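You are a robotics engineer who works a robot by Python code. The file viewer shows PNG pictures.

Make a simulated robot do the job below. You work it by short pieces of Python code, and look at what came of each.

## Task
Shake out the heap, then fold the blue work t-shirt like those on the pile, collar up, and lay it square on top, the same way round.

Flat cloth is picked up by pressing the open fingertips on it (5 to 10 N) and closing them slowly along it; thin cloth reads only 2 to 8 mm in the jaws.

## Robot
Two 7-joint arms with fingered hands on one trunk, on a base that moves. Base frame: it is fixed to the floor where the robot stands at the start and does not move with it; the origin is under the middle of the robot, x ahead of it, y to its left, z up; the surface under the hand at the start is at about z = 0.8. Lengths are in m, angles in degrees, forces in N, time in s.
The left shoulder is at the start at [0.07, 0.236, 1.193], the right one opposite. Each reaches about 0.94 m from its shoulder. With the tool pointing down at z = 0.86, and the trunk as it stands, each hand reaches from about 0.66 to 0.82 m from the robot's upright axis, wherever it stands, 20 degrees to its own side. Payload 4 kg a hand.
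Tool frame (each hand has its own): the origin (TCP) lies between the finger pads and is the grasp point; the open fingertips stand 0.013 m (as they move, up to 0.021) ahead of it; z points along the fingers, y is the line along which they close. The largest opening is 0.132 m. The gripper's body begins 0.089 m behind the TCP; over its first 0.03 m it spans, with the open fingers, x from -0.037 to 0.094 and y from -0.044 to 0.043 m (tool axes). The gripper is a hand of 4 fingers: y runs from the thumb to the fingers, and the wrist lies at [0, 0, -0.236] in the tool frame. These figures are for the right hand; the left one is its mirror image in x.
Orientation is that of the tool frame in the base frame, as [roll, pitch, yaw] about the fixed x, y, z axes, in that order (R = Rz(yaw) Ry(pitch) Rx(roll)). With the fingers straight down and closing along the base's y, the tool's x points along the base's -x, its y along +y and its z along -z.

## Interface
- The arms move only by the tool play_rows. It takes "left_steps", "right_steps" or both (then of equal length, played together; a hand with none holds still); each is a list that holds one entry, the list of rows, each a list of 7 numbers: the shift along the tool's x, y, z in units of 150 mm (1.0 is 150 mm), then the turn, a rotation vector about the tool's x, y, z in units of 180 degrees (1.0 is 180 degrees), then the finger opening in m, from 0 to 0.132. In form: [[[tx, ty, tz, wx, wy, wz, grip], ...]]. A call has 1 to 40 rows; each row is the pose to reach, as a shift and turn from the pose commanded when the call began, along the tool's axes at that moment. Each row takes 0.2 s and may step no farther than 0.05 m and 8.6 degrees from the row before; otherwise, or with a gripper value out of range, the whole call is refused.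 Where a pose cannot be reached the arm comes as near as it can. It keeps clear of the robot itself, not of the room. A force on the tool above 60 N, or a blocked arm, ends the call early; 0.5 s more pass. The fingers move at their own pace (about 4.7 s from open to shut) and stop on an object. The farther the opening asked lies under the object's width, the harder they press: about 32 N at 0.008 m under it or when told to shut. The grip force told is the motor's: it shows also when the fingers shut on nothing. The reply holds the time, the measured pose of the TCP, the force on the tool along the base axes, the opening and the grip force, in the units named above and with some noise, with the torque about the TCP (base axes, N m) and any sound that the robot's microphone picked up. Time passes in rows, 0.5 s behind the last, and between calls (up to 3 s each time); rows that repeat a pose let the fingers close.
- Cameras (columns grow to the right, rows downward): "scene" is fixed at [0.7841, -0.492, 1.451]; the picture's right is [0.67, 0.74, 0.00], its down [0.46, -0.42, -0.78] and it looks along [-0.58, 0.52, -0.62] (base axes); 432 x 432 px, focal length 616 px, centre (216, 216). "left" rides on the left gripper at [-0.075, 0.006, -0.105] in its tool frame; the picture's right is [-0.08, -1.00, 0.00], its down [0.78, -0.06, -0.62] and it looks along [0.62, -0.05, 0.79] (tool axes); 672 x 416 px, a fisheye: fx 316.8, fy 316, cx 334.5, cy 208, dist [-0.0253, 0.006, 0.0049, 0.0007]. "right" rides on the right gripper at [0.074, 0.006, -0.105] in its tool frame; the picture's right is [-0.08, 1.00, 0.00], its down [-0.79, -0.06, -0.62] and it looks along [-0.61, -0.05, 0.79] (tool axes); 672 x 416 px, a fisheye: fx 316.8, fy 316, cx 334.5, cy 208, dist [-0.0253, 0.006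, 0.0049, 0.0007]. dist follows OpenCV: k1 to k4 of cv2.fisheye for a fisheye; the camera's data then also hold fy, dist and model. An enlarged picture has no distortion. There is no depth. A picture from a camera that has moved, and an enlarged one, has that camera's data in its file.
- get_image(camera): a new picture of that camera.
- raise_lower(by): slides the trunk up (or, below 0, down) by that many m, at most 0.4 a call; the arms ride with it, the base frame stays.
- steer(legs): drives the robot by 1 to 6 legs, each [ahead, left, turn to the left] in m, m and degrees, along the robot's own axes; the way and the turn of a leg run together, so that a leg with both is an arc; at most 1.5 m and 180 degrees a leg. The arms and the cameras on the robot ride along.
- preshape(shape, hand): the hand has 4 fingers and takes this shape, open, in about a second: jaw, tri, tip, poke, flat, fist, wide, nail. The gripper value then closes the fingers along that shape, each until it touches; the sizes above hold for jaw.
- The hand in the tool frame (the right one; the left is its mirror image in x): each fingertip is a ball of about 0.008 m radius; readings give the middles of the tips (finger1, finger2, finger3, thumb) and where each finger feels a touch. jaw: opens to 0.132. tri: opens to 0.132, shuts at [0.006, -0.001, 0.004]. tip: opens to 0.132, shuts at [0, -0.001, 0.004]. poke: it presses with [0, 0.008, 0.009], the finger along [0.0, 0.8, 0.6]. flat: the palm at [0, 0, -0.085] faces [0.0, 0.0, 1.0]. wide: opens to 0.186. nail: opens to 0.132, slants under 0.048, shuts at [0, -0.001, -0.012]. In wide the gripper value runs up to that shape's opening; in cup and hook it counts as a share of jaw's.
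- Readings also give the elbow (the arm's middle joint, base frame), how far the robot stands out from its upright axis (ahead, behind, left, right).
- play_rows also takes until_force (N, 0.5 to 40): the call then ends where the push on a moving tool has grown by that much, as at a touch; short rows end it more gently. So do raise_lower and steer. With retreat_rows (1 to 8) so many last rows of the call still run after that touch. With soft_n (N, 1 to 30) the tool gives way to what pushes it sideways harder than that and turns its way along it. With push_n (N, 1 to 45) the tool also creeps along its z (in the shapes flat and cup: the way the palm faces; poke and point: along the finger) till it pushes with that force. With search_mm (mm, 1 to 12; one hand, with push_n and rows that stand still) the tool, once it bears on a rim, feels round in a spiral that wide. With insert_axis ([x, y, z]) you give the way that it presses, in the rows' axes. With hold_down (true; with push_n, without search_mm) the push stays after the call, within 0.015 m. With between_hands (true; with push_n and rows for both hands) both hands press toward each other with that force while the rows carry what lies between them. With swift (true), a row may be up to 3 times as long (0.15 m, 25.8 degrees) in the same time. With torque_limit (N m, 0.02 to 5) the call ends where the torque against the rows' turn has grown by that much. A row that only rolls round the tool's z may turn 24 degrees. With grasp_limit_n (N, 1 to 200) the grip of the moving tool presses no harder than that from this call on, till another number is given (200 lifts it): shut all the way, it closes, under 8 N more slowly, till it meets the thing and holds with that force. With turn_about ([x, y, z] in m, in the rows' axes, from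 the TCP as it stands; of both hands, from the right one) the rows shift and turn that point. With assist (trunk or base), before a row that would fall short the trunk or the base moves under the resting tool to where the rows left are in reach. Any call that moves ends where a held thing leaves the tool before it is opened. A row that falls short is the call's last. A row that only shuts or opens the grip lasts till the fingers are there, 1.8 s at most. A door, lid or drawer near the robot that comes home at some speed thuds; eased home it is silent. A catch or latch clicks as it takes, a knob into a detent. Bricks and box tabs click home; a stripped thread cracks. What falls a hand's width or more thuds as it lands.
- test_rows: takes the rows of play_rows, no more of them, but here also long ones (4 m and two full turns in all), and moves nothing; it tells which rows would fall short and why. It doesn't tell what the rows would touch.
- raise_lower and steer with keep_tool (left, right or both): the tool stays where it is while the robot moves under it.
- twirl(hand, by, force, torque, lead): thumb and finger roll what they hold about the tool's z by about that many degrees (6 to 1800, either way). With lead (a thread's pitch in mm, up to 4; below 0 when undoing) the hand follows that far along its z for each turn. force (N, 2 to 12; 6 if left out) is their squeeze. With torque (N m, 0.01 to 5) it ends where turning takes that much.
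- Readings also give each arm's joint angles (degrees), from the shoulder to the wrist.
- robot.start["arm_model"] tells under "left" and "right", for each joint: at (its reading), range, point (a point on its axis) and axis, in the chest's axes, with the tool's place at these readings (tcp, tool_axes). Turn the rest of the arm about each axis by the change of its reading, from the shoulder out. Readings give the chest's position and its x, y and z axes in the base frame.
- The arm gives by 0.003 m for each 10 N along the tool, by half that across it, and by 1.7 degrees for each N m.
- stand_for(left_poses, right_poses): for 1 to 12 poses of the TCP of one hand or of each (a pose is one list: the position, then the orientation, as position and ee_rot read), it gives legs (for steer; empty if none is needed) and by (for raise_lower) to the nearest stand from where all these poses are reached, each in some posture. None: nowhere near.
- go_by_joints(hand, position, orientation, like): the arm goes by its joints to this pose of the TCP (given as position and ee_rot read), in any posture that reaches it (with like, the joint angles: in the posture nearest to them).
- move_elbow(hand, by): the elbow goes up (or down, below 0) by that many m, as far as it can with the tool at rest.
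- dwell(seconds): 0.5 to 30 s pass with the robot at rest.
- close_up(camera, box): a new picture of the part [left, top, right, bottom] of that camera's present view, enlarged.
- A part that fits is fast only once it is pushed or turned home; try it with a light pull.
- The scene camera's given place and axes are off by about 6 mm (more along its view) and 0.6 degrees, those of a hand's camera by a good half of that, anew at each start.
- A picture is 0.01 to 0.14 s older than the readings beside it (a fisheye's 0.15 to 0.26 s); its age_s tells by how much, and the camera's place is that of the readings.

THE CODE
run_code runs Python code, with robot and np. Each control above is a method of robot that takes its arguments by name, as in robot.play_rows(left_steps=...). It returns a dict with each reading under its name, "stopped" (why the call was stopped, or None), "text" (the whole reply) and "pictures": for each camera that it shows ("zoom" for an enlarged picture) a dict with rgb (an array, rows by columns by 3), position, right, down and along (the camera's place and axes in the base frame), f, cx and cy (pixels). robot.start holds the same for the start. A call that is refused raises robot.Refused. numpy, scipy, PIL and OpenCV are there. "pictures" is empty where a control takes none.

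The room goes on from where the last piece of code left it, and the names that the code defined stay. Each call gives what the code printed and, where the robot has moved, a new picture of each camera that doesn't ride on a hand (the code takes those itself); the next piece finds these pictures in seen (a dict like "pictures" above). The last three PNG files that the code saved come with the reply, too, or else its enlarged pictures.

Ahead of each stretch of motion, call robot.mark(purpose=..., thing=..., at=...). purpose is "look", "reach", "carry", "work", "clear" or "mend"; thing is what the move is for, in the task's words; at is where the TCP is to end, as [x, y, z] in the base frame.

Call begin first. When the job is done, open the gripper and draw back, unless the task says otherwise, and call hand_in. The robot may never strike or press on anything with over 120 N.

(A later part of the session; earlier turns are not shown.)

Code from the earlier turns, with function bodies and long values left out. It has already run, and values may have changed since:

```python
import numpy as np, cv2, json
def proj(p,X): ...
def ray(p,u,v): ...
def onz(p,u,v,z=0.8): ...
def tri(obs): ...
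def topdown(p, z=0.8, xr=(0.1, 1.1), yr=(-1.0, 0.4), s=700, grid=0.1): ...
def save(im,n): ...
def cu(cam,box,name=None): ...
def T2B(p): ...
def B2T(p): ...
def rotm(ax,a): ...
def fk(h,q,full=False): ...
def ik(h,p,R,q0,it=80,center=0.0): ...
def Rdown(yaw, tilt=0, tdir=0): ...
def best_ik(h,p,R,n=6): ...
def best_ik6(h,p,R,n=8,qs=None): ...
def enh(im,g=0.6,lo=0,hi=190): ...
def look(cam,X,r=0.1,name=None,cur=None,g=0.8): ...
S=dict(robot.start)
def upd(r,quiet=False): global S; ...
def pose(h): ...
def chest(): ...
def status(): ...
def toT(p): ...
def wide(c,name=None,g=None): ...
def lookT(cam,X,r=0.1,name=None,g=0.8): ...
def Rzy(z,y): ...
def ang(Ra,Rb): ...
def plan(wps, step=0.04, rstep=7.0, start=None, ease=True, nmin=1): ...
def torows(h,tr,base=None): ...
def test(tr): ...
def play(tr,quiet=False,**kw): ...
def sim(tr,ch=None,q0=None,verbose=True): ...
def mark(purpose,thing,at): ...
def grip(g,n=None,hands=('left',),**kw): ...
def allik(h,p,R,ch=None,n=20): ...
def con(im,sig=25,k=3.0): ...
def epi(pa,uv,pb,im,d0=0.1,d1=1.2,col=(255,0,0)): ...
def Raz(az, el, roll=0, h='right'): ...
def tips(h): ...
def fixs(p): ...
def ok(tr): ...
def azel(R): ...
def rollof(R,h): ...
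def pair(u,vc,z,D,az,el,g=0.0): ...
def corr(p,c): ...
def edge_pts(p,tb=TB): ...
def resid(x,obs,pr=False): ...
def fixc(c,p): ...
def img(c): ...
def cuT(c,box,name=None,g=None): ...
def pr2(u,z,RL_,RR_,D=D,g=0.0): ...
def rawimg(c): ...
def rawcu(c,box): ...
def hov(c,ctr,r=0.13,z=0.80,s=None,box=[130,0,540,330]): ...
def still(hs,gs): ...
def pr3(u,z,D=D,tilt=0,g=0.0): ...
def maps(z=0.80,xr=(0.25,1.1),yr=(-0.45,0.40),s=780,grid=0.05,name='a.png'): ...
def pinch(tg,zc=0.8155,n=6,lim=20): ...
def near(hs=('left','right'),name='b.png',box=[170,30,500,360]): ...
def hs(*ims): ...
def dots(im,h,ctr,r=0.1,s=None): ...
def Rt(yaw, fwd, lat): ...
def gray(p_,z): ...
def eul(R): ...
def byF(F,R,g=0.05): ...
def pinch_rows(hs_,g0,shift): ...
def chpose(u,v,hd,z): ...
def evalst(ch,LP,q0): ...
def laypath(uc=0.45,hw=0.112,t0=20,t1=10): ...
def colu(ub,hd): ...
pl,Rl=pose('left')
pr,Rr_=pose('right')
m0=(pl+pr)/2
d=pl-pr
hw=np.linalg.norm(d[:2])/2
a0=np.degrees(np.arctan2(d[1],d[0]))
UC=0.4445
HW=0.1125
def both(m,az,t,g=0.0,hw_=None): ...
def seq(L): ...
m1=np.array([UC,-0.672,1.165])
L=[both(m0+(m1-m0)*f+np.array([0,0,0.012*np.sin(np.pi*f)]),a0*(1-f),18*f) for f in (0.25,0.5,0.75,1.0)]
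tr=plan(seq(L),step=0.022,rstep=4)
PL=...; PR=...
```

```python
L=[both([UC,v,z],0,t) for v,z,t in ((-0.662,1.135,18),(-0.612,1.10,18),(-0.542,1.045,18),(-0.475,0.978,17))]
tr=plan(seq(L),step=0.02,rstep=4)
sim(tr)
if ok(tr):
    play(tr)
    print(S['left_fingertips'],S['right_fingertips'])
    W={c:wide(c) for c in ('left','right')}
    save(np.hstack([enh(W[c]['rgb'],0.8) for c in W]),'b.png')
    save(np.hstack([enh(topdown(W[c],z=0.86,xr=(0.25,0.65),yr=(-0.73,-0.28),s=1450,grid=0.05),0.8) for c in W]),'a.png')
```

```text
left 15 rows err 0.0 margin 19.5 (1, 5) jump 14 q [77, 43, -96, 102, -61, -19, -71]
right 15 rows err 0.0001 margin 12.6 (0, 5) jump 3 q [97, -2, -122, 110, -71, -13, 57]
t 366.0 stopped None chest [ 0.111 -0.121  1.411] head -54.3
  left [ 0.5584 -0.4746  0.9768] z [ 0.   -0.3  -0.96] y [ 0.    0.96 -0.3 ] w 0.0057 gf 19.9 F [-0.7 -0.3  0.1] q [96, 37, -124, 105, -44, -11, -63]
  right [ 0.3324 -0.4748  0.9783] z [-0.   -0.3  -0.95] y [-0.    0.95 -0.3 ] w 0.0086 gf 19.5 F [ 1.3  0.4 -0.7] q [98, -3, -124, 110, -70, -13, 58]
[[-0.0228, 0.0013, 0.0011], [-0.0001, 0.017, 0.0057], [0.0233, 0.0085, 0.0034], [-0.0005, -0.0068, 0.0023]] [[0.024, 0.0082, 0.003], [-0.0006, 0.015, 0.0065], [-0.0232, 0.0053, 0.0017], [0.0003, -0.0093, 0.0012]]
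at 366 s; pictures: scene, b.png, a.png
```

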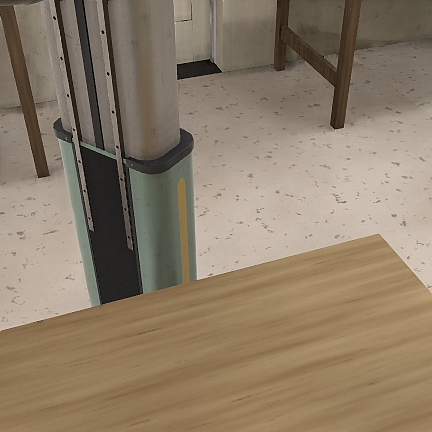

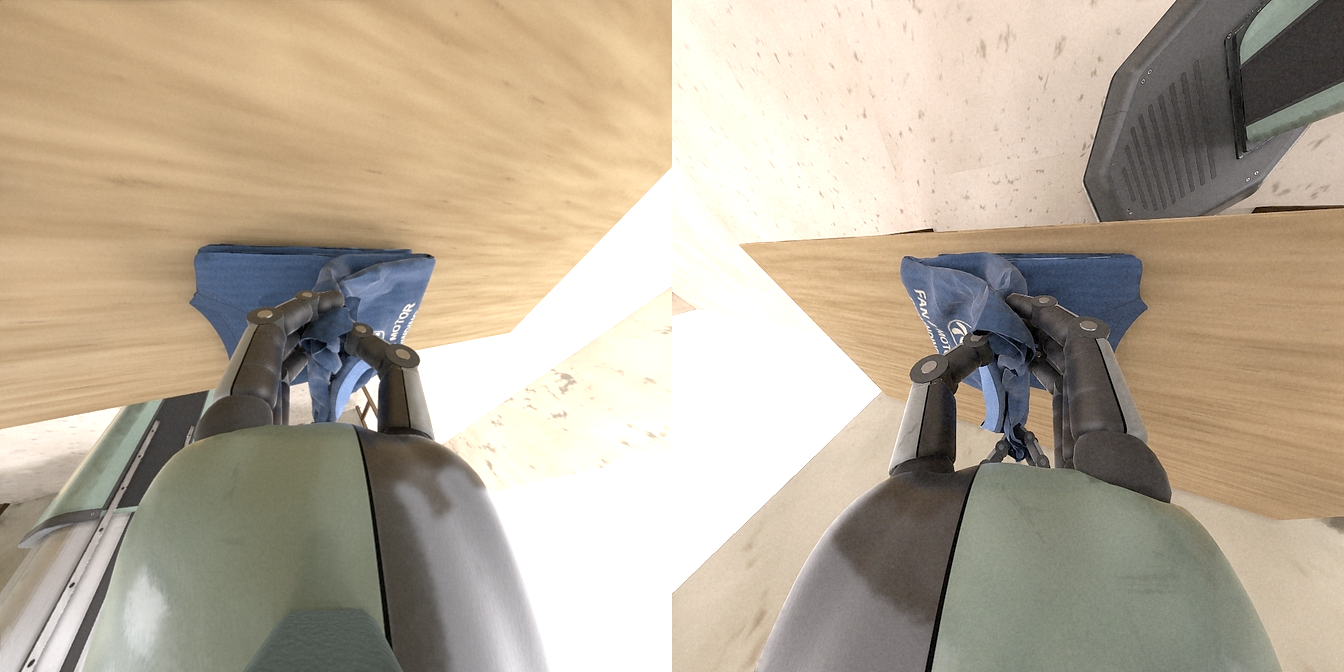

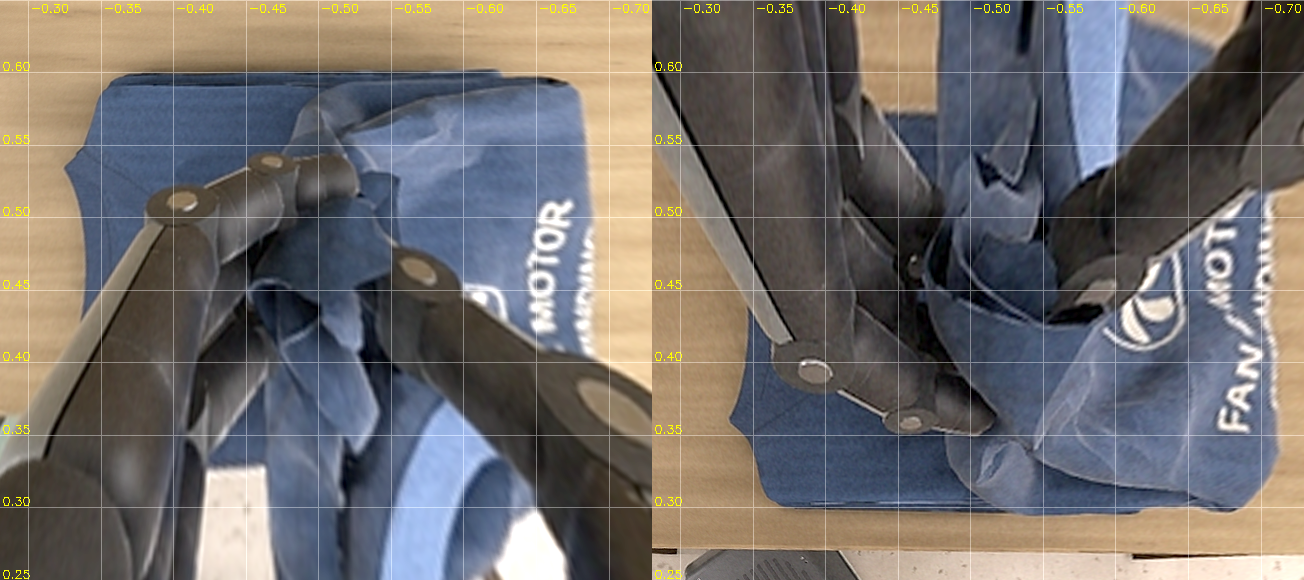

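```python
ZL=cuT('left',[340,20,520,260]); ZR=cuT('right',[130,20,320,260])
save(np.hstack([enh(p['rgb'],0.8) for p in (ZL,ZR)]),'b.png')
save(np.vstack([np.hstack([enh(topdown(p,z=z,xr=(0.27,0.63),yr=(-0.73,-0.45),s=1700,grid=0.05),0.8) for p in (ZL,ZR)]) for z in (0.86,0.885)]),'a.png')
print(ZL['position'],ZR['position'])
```

```text
[ 0.63653223 -0.43800236  1.07751413] [ 0.25897722 -0.43816022  1.07359473]
at 369 s; pictures: b.png, a.png
```

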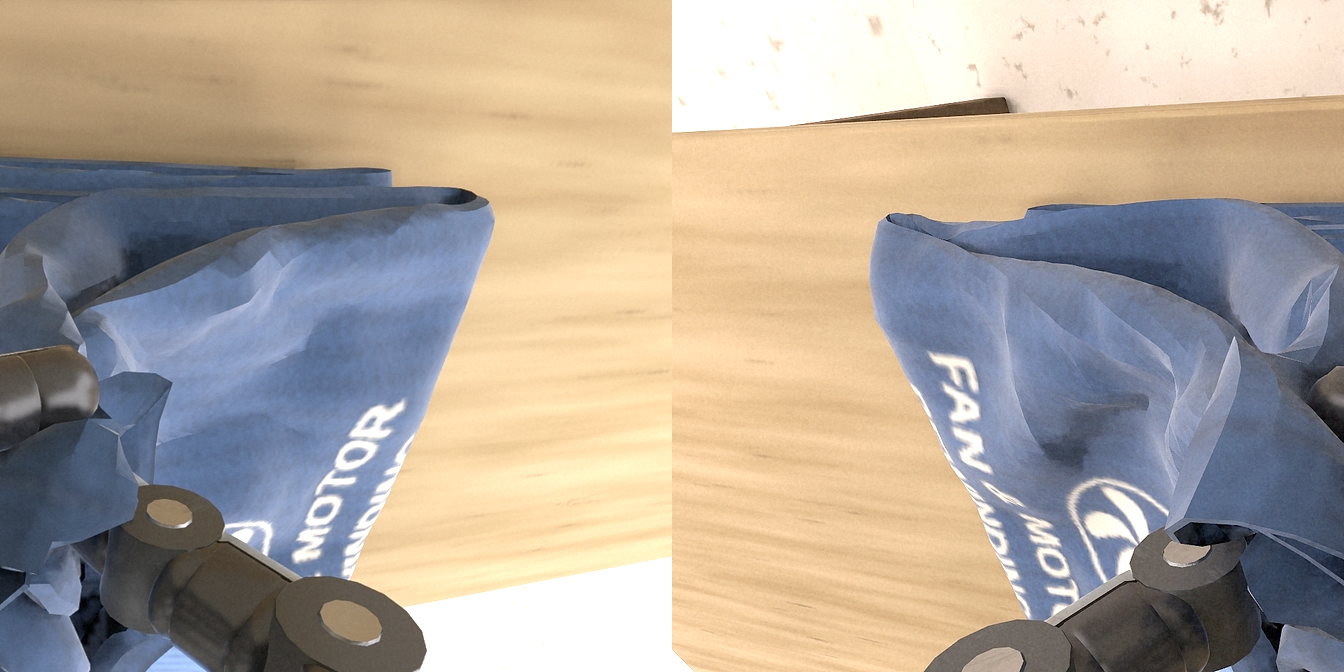

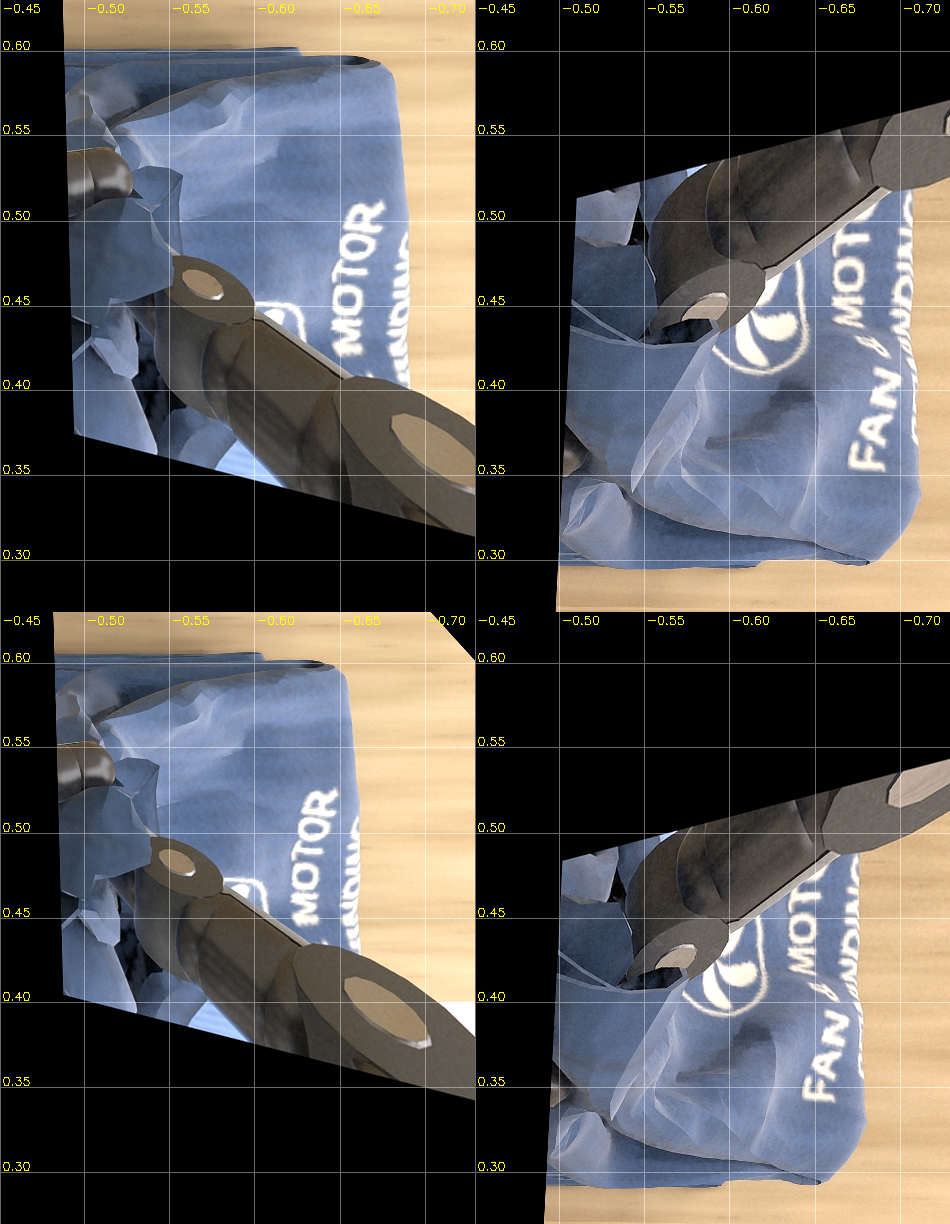

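```python
L=[both([UC-0.001,v,z],0,t) for v,z,t in ((-0.437,0.935,17),(-0.405,0.902,16))]
tr=plan(seq(L),step=0.016,rstep=4)
sim(tr)
if ok(tr):
    play(tr)
    print(S['left_fingertips'],S['right_fingertips'])
    W={c:wide(c) for c in ('left','right')}
    save(np.hstack([enh(W[c]['rgb'],0.8) for c in W]),'b.png')
    F={c:img(c) for c in ('left','right')}
    save(np.vstack([np.hstack([enh(topdown(F[c],z=z,xr=(0.27,0.63),yr=(-0.73,-0.28),s=1450,grid=0.05),0.8) for c in W]) for z in (0.853,0.88)]),'a.png')
```

```text
left 8 rows err 0.0 margin 24.6 (1, 5) jump 23 q [59, 50, -87, 105, -56, -28, -83]
right 8 rows err 0.0001 margin 9.0 (7, 5) jump 2 q [81, -9, -122, 101, -75, -23, 59]
t 372.5 stopped None chest [ 0.111 -0.121  1.41 ] head -54.3
  left [ 0.556  -0.4058  0.9026] z [ 0.   -0.28 -0.96] y [-0.    0.96 -0.28] w 0.0055 gf 19.8 F [-0.3 -0.3  0.2] q [84, 45, -123, 107, -40, -20, -72]
  right [ 0.3308 -0.4047  0.9019] z [-0.   -0.27 -0.96] y [ 0.    0.96 -0.27] w 0.0083 gf 20.0 F [ 0.8 -0.6 -0.5] q [85, -12, -126, 102, -70, -20, 62]
[[-0.0228, 0.0013, 0.0011], [-0.0001, 0.017, 0.0057], [0.0233, 0.0085, 0.0034], [-0.0005, -0.0068, 0.0023]] [[0.024, 0.0082, 0.003], [-0.0006, 0.015, 0.0065], [-0.0232, 0.0053, 0.0017], [0.0003, -0.0093, 0.0012]]
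at 373 s; pictures: scene, b.png, a.png
```

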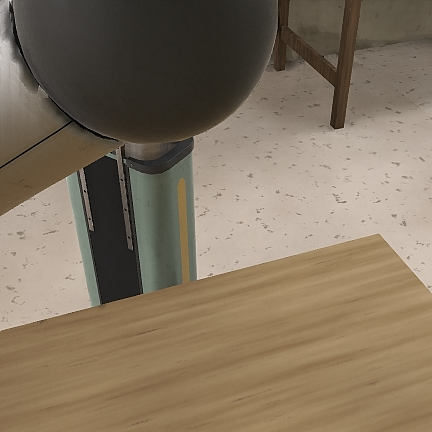

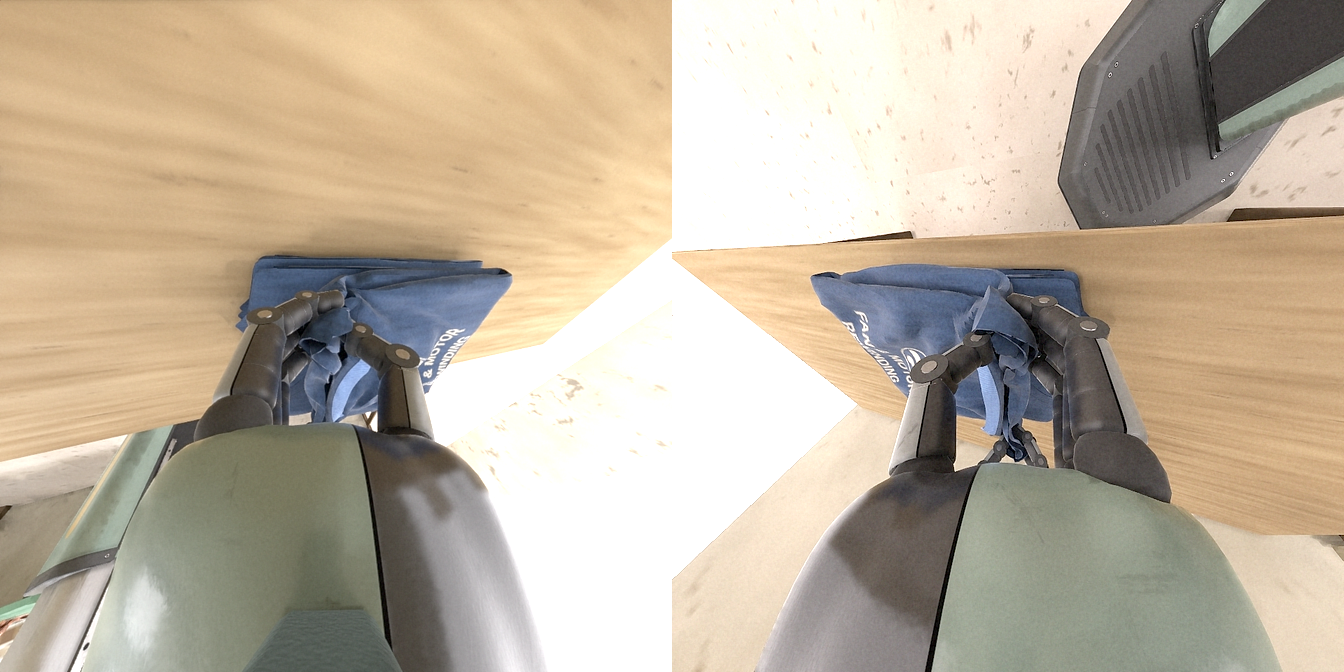

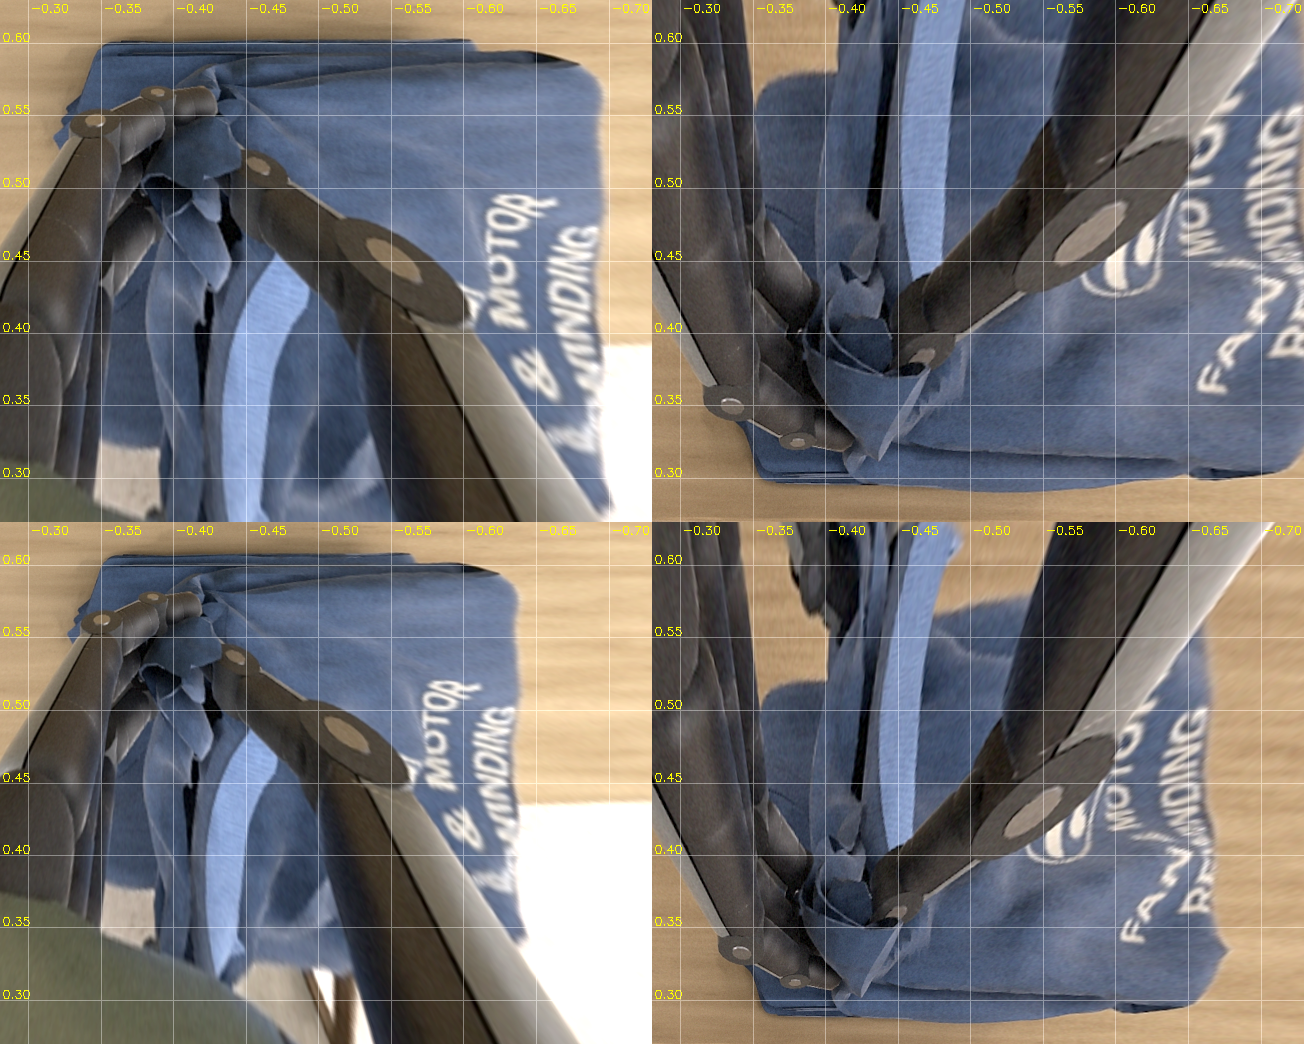

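```python
def byT(T,R,g): return np.array(T)-R@np.array([0,-g/2-0.01,0.004])
L=[both([UC-0.001,-0.394,0.887],0,12)]
tr=plan(seq(L),step=0.008,rstep=3)
sim(tr)
if ok(tr):
    play(tr,until_force=4)
    T0={h:tips(h)[3] for h in ('left','right')}; print(T0)
    tr={}
    for h in T0:
        rows=[]
        for k,g in enumerate([0.014,0.019,0.024,0.029,0.034,0.04,0.04]):
            f=(k+1)/7; R=Rdown(90,12*(1-f)-4*f,-90)
            rows.append((byT(T0[h]+np.array([0,0.003*f,0.002*f]),R,g),R,g))
        tr[h]=rows
    sim(tr)
    if ok(tr):
        mark('clear','folded blue work t-shirt on the pile',tr['left'][-1][0])
        play(tr)
        near(box=[170,60,500,380],name='b.png')
        ims=[]
        for h in ('left','right'):
            ctr=pose(h)[0]; p,im=hov(h,ctr,r=0.09,z=0.875,box=[130,0,540,380]); ims.append(dots(im,h,ctr,r=0.09))
        save(np.hstack(ims),'a.png'); print([tips(h).round(3) for h in ('left','right')])
```

```text
left 4 rows err 0.0 margin 25.3 (3, 5) jump 25 q [60, 48, -90, 102, -59, -26, -81]
right 4 rows err 0.0001 margin 9.4 (0, 5) jump 4 q [78, -6, -120, 100, -73, -24, 55]
t 377.6 stopped None chest [ 0.111 -0.121  1.41 ] head -54.3
  left [ 0.5563 -0.3949  0.887 ] z [-0.   -0.21 -0.98] y [ 0.    0.98 -0.21] w 0.0055 gf 20.0 F [-0.8 -0.8  1.4] q [83, 43, -123, 104, -43, -18, -70]
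  right [ 0.3308 -0.3942  0.8878] z [-0.   -0.21 -0.98] y [ 0.    0.98 -0.21] w 0.0083 gf 19.8 F [ 1.  -0.5  0.5] q [83, -10, -126, 101, -67, -19, 58]
{'left': array([ 0.55675107, -0.40204557,  0.88615162]), 'right': array([ 0.33045417, -0.40260163,  0.88949126])}
left 7 rows err 0.0 margin 15.2 (6, 5) jump 24 q [76, 38, -108, 96, -69, -12, -68]
right 7 rows err 0.0001 margin 11.7 (0, 5) jump 7 q [76, 5, -113, 103, -66, -16, 42]
t 380.2 stopped None chest [ 0.111 -0.121  1.41 ] head -54.3
  left [ 0.5557 -0.3692  0.894 ] z [-0.01  0.07 -1.  ] y [0.   1.   0.07] w 0.025 gf 3.8 F [-0.3 -0.4  0.7] q [86, 34, -122, 98, -59, -6, -64]
  right [ 0.3301 -0.3708  0.8967] z [ 0.    0.07 -1.  ] y [-0.    1.    0.07] w 0.0385 gf 0.0 F [ 0.8 -0.2 -0.3] q [83, 1, -122, 104, -57, -11, 46]
[array([[ 0.58 , -0.354,  0.891],
       [ 0.555, -0.353,  0.892],
       [ 0.533, -0.355,  0.892],
       [ 0.556, -0.387,  0.892]]), array([[ 0.307, -0.343,  0.894],
       [ 0.33 , -0.342,  0.893],
       [ 0.354, -0.343,  0.894],
       [ 0.33 , -0.4  ,  0.891]])]
at 381 s; pictures: scene, b.png, a.png
```

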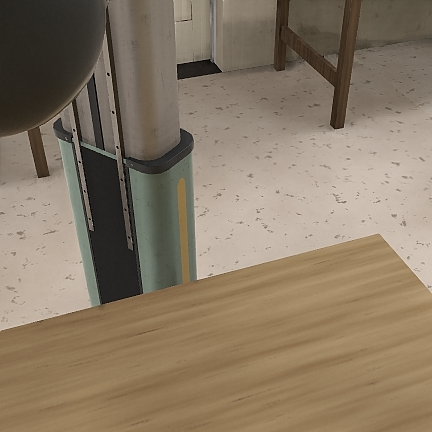

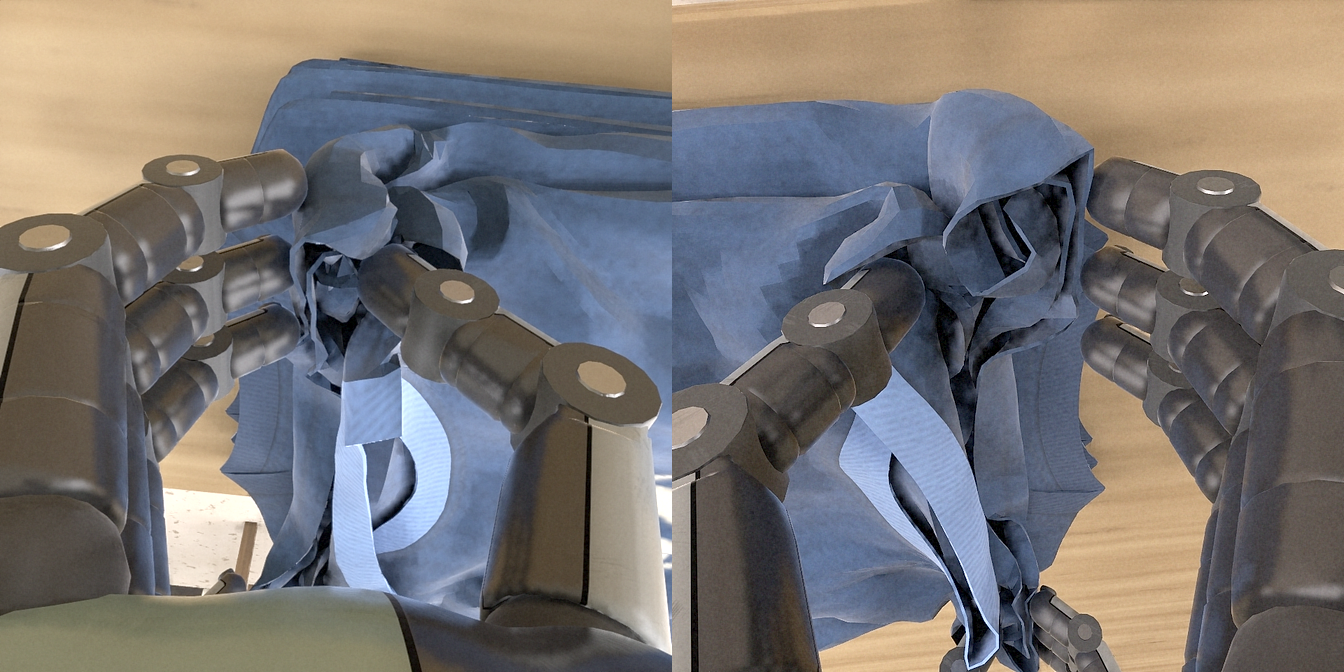

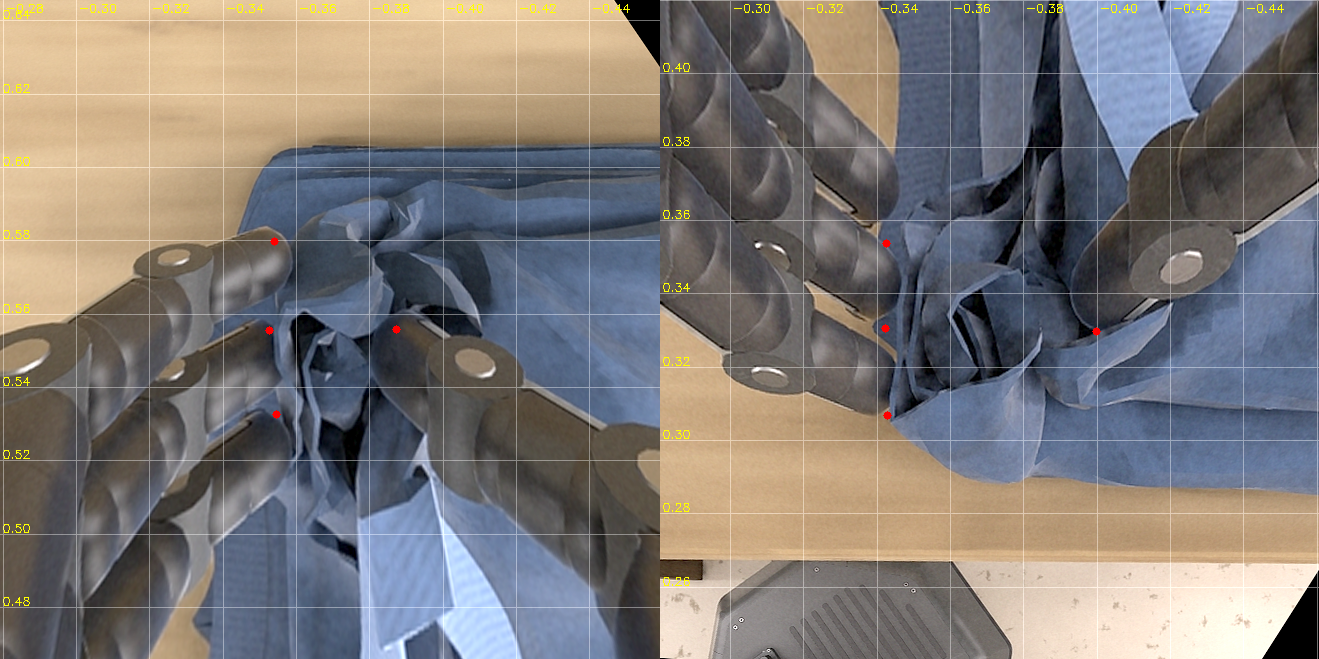

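```python
g=0.04; Rs=Rdown(90,4,90)
wp={}
for h,u,v0 in (('left',0.556,-0.396),('right',0.330,-0.398)):
    wp[h]=[(byT([u,v,z],Rs,g),Rs,g) for v,z in ((v0,0.886),(-0.375,0.884),(-0.35,0.880),(-0.325,0.878))]
tr=plan(wp,step=0.008,rstep=3)
for h in tr: tr[h]=[(*pose(h),g)]+tr[h]
sim(tr)
if ok(tr):
    mark('work','folded blue work t-shirt: smooth collar and shoulders flat',tr['left'][-1][0])
    play(tr)
    near(box=[150,40,560,390],name='b.png')
    W={c:wide(c) for c in ('left','right')}
    save(np.hstack([enh(topdown(W[c],z=0.87,xr=(0.27,0.63),yr=(-0.68,-0.23),s=1450,grid=0.05),0.8) for c in W]),'a.png')
```

```text
left 12 rows err 0.0 margin 15.8 (11, 5) jump 13 q [71, 48, -106, 106, -68, -19, -69]
right 12 rows err 0.0001 margin 15.2 (11, 5) jump 9 q [71, -4, -113, 102, -69, -21, 50]
t 384.8 stopped None chest [ 0.111 -0.121  1.41 ] head -54.3
  left [ 0.5561 -0.2947  0.8844] z [ 0.    0.07 -1.  ] y [-0.    1.    0.07] w 0.0408 gf 0.0 F [-0.6 -0.8  0.6] q [83, 45, -122, 108, -59, -14, -65]
  right [ 0.3303 -0.2951  0.8841] z [-0.    0.07 -1.  ] y [-0.    1.    0.07] w 0.0408 gf 0.0 F [ 0.7 -0.1 -0.6] q [79, -8, -122, 103, -59, -15, 55]
at 385 s; pictures: scene, b.png, a.png
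```

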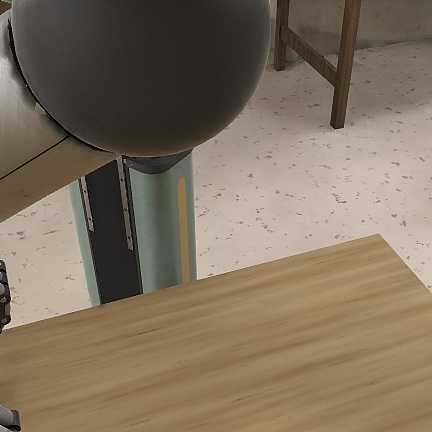

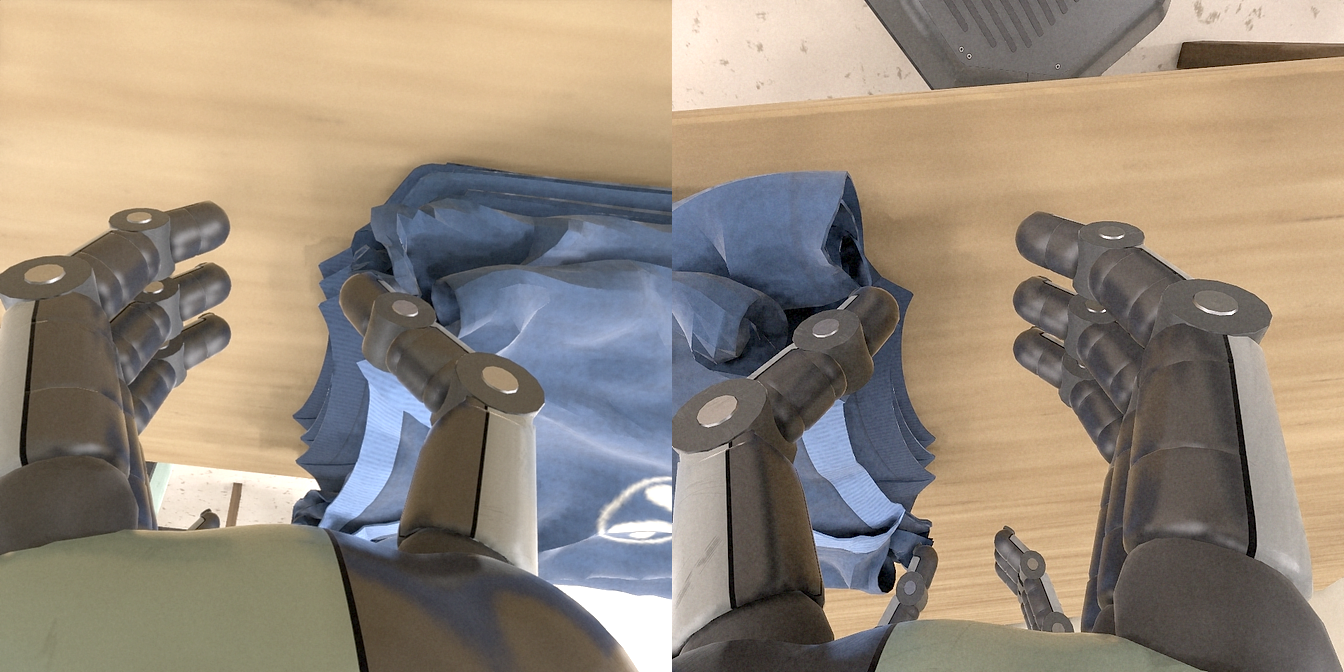

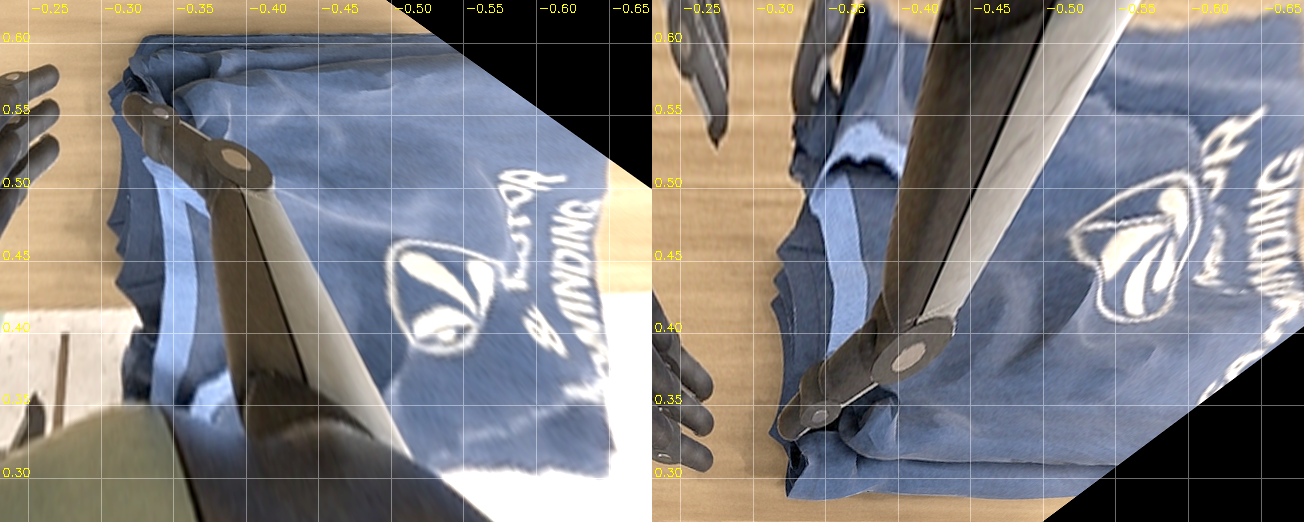

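```python
wp={'left':[([0.556,-0.292,0.91],Rdown(90,2,90),0.04),([0.535,-0.34,1.02],Rdown(90,8,-90),0.04),([0.515,-0.40,1.09],Rdown(90,12,-90),0.04)],
    'right':[([0.330,-0.292,0.91],Rdown(90,2,90),0.04),([0.325,-0.36,1.02],Rdown(90,8,-90),0.04),([0.325,-0.44,1.09],Rdown(90,10,-90),0.04)]}
tr=plan(wp,step=0.03,rstep=5)
sim(tr)
if ok(tr):
    mark('clear','folded blue work t-shirt on the pile',[0.515,-0.40,1.09])
    play(tr)
    W={c:cuT(c,[130,0,540,330]) for c in ('left','right')}
    save(np.hstack([enh(W[c]['rgb'],0.8,hi=210) for c in W]),'b.png')
    save(np.hstack([enh(topdown(W[c],z=0.87,xr=(0.26,0.64),yr=(-0.72,-0.27),s=1450,grid=0.05),0.8,hi=210) for c in W]),'a.png')
```

```text
left 10 rows err 0.0001 margin 13.8 (3, 5) jump 15 q [103, 46, -108, 125, -69, -6, -48]
right 10 rows err 0.0001 margin 13.1 (3, 2) jump 9 q [115, 2, -115, 122, -66, 5, 61]
t 389.2 stopped None chest [ 0.111 -0.121  1.409] head -54.3
  left [ 0.5146 -0.4     1.0909] z [-0.   -0.2  -0.98] y [ 0.    0.98 -0.2 ] w 0.0408 gf 0.1 F [0.  0.  0.2] q [103, 46, -108, 125, -69, -6, -48]
  right [ 0.3244 -0.4414  1.0899] z [-0.   -0.17 -0.99] y [ 0.    0.99 -0.17] w 0.0408 gf 0.2 F [ 0.5  0.3 -0.6] q [111, 4, -112, 121, -71, 3, 60]
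at 389 s; pictures: scene, b.png, a.png
```

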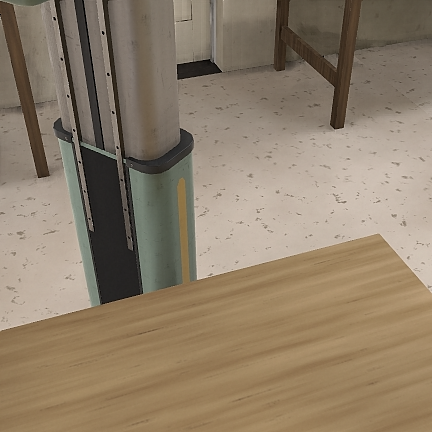

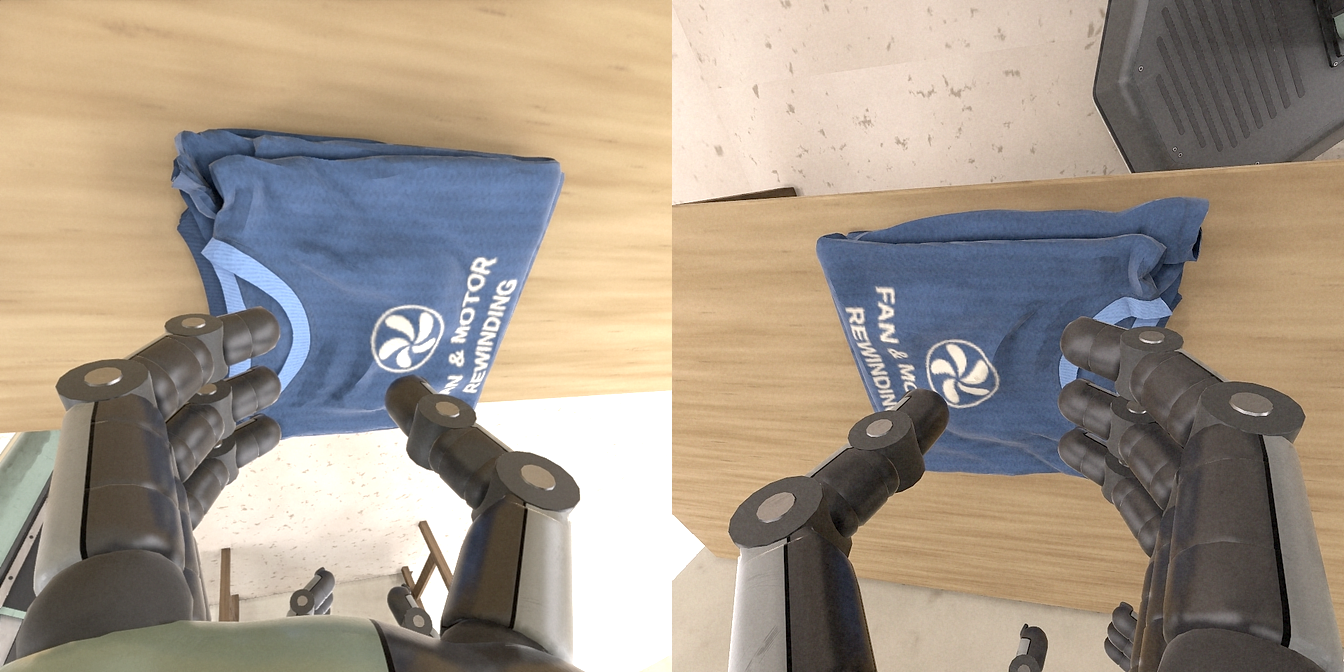

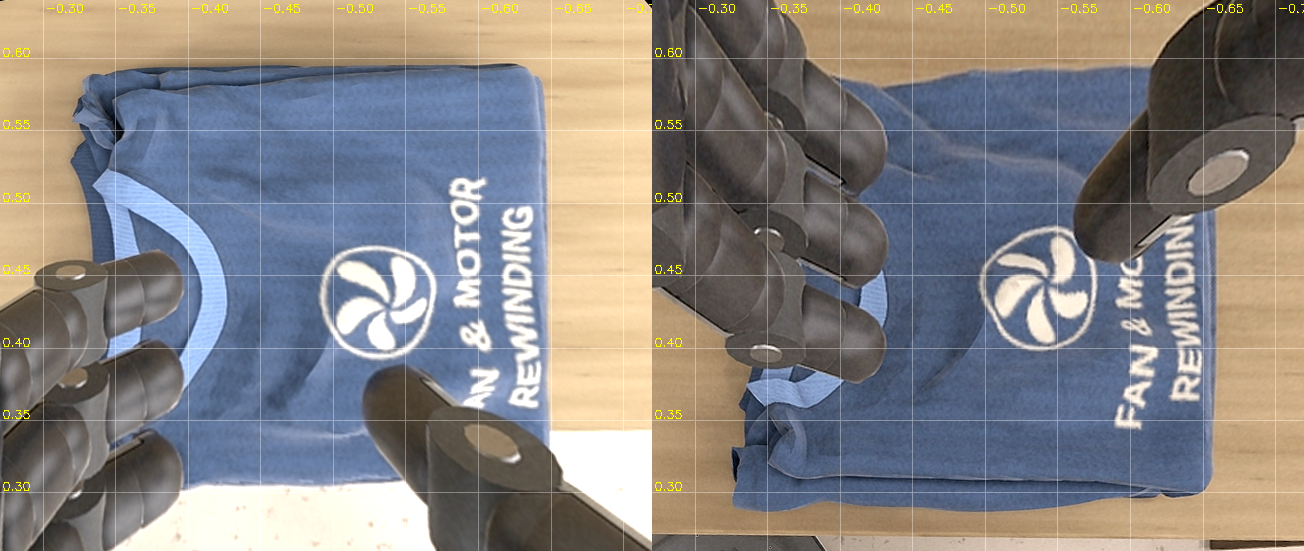

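```python
A=cuT('left',[225,45,335,165]); B=cuT('right',[380,85,480,185])
save(np.hstack([enh(p['rgb'],0.7,hi=200) for p in (A,B)]),'a.png')
C=cuT('left',[390,50,510,190]); D=cuT('right',[200,90,320,220])
save(np.hstack([enh(p['rgb'],0.7,hi=200) for p in (C,D)]),'b.png')
WL=cuT('left',[215,40,495,240]); WR=cuT('right',[200,75,480,260])
# plane sweep
zs=np.arange(0.85,0.915,0.002); xr=(0.28,0.61); yr=(-0.68,-0.31); s=1000
def g_(p,z,du=0,dv=0):
    q=dict(p); q['position']=p['position']+np.array([du,dv,0])
    im=topdown(q,z=z,xr=xr,yr=yr,s=s,grid=0).astype(np.float32).mean(2)
    im=cv2.GaussianBlur(im,(0,0),1.2); m=cv2.GaussianBlur(im,(0,0),8); d=im-m
    return d/np.sqrt(cv2.GaussianBlur(d*d,(0,0),8)+4)
for name,(u0,v0) in {'logo':(0.435,-0.535),'text':(0.40,-0.60),'collar':(0.44,-0.42)}.items():
    best=[]
    i=int((xr[1]-u0)*s); j=int((yr[1]-v0)*s); r=28 if name!='collar' else 12
    for z in zs:
        a=g_(WL,z)[i-r:i+r,j-r:j+r]
        for dv in (0,0.003,0.006,0.009):
            b=g_(WR,z,0.004,dv)[i-r:i+r,j-r:j+r]
            best.append((float((a*b).mean()),round(z,3),dv))
    print(name,sorted(best,reverse=True)[:3])
```

```text
logo [(0.5002131462097168, np.float64(0.884), 0.006), (0.4988973140716553, np.float64(0.882), 0.006), (0.46878886222839355, np.float64(0.88), 0.006)]
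text [(0.4667244851589203, np.float64(0.882), 0.006), (0.46552374958992004, np.float64(0.888), 0.006), (0.4399813413619995, np.float64(0.88), 0.006)]
collar [(0.9478886723518372, np.float64(0.866), 0.006), (0.9445991516113281, np.float64(0.868), 0.006), (0.9437325596809387, np.float64(0.87), 0.006)]
at 389 s; pictures: a.png, b.png
```

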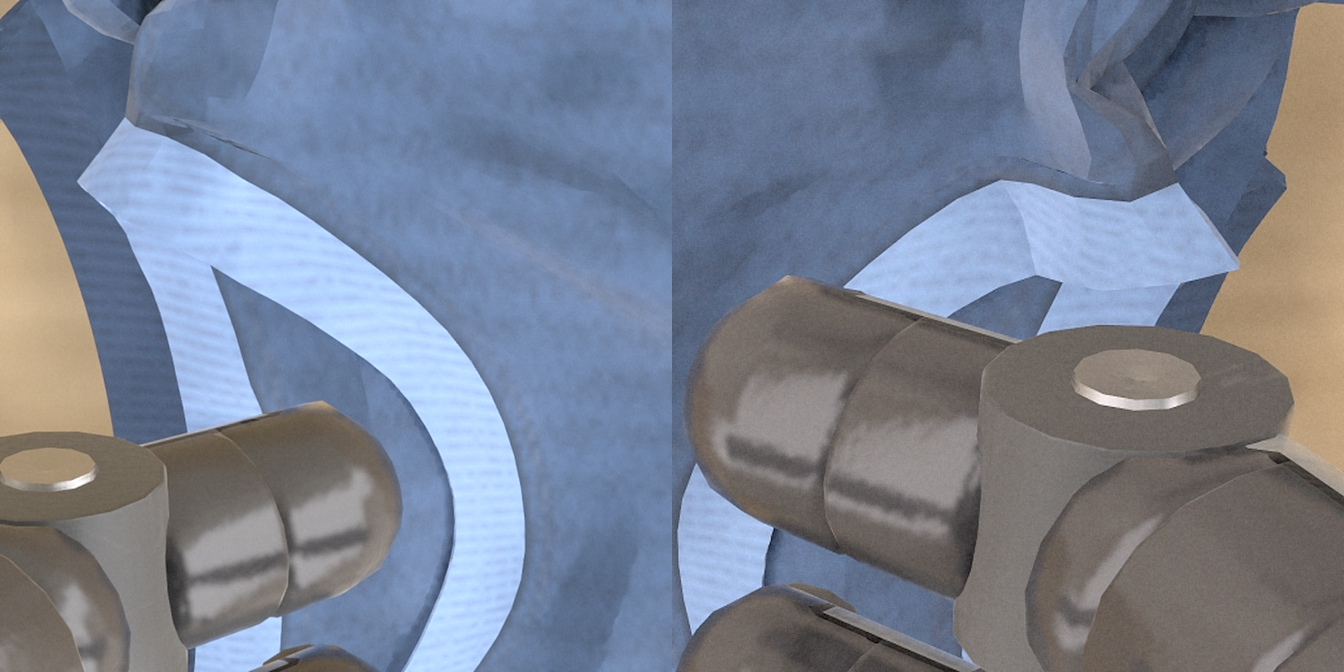

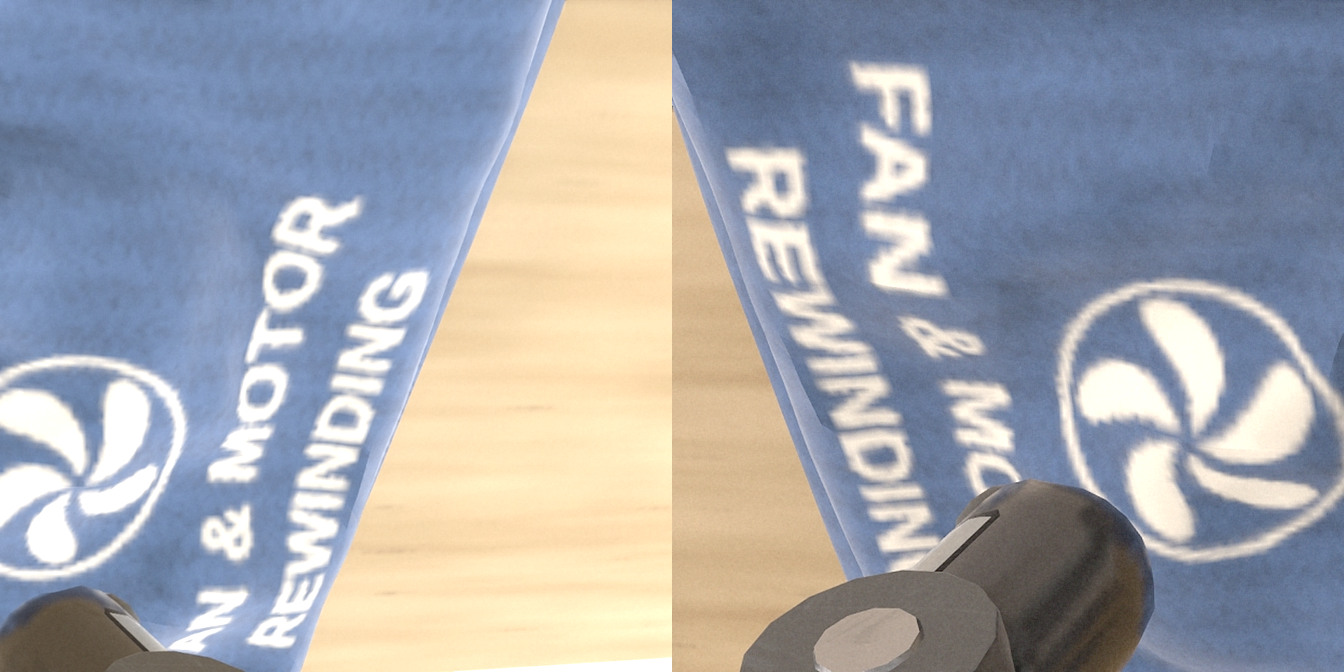

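```python
F={c:img(c) for c in ('left','right')}
def zoomat(c,X,r=45):
    x,y=proj(F[c],np.array(X)); x=float(x); y=float(y)
    return cuT(c,[max(0,x-r),max(0,y-r),min(672,x+r),min(416,y+r)])
A=zoomat('left',[0.555,-0.355,0.875],48); B=zoomat('right',[0.33,-0.355,0.875],48)
save(np.hstack([enh(p['rgb'],0.65,hi=190) for p in (A,B)]),'a.png')
save(np.hstack([enh(topdown(A,z=0.875,xr=(0.49,0.61),yr=(-0.42,-0.30),s=5000,grid=0.02),0.65),enh(topdown(B,z=0.875,xr=(0.275,0.395),yr=(-0.42,-0.30),s=5000,grid=0.02),0.65)]),'b.png')
print(A['position'],B['position'])
```

```text
[ 0.59279795 -0.37276081  1.1941808 ] [ 0.25121062 -0.41732308  1.18919185]
at 389 s; pictures: a.png, b.png
```

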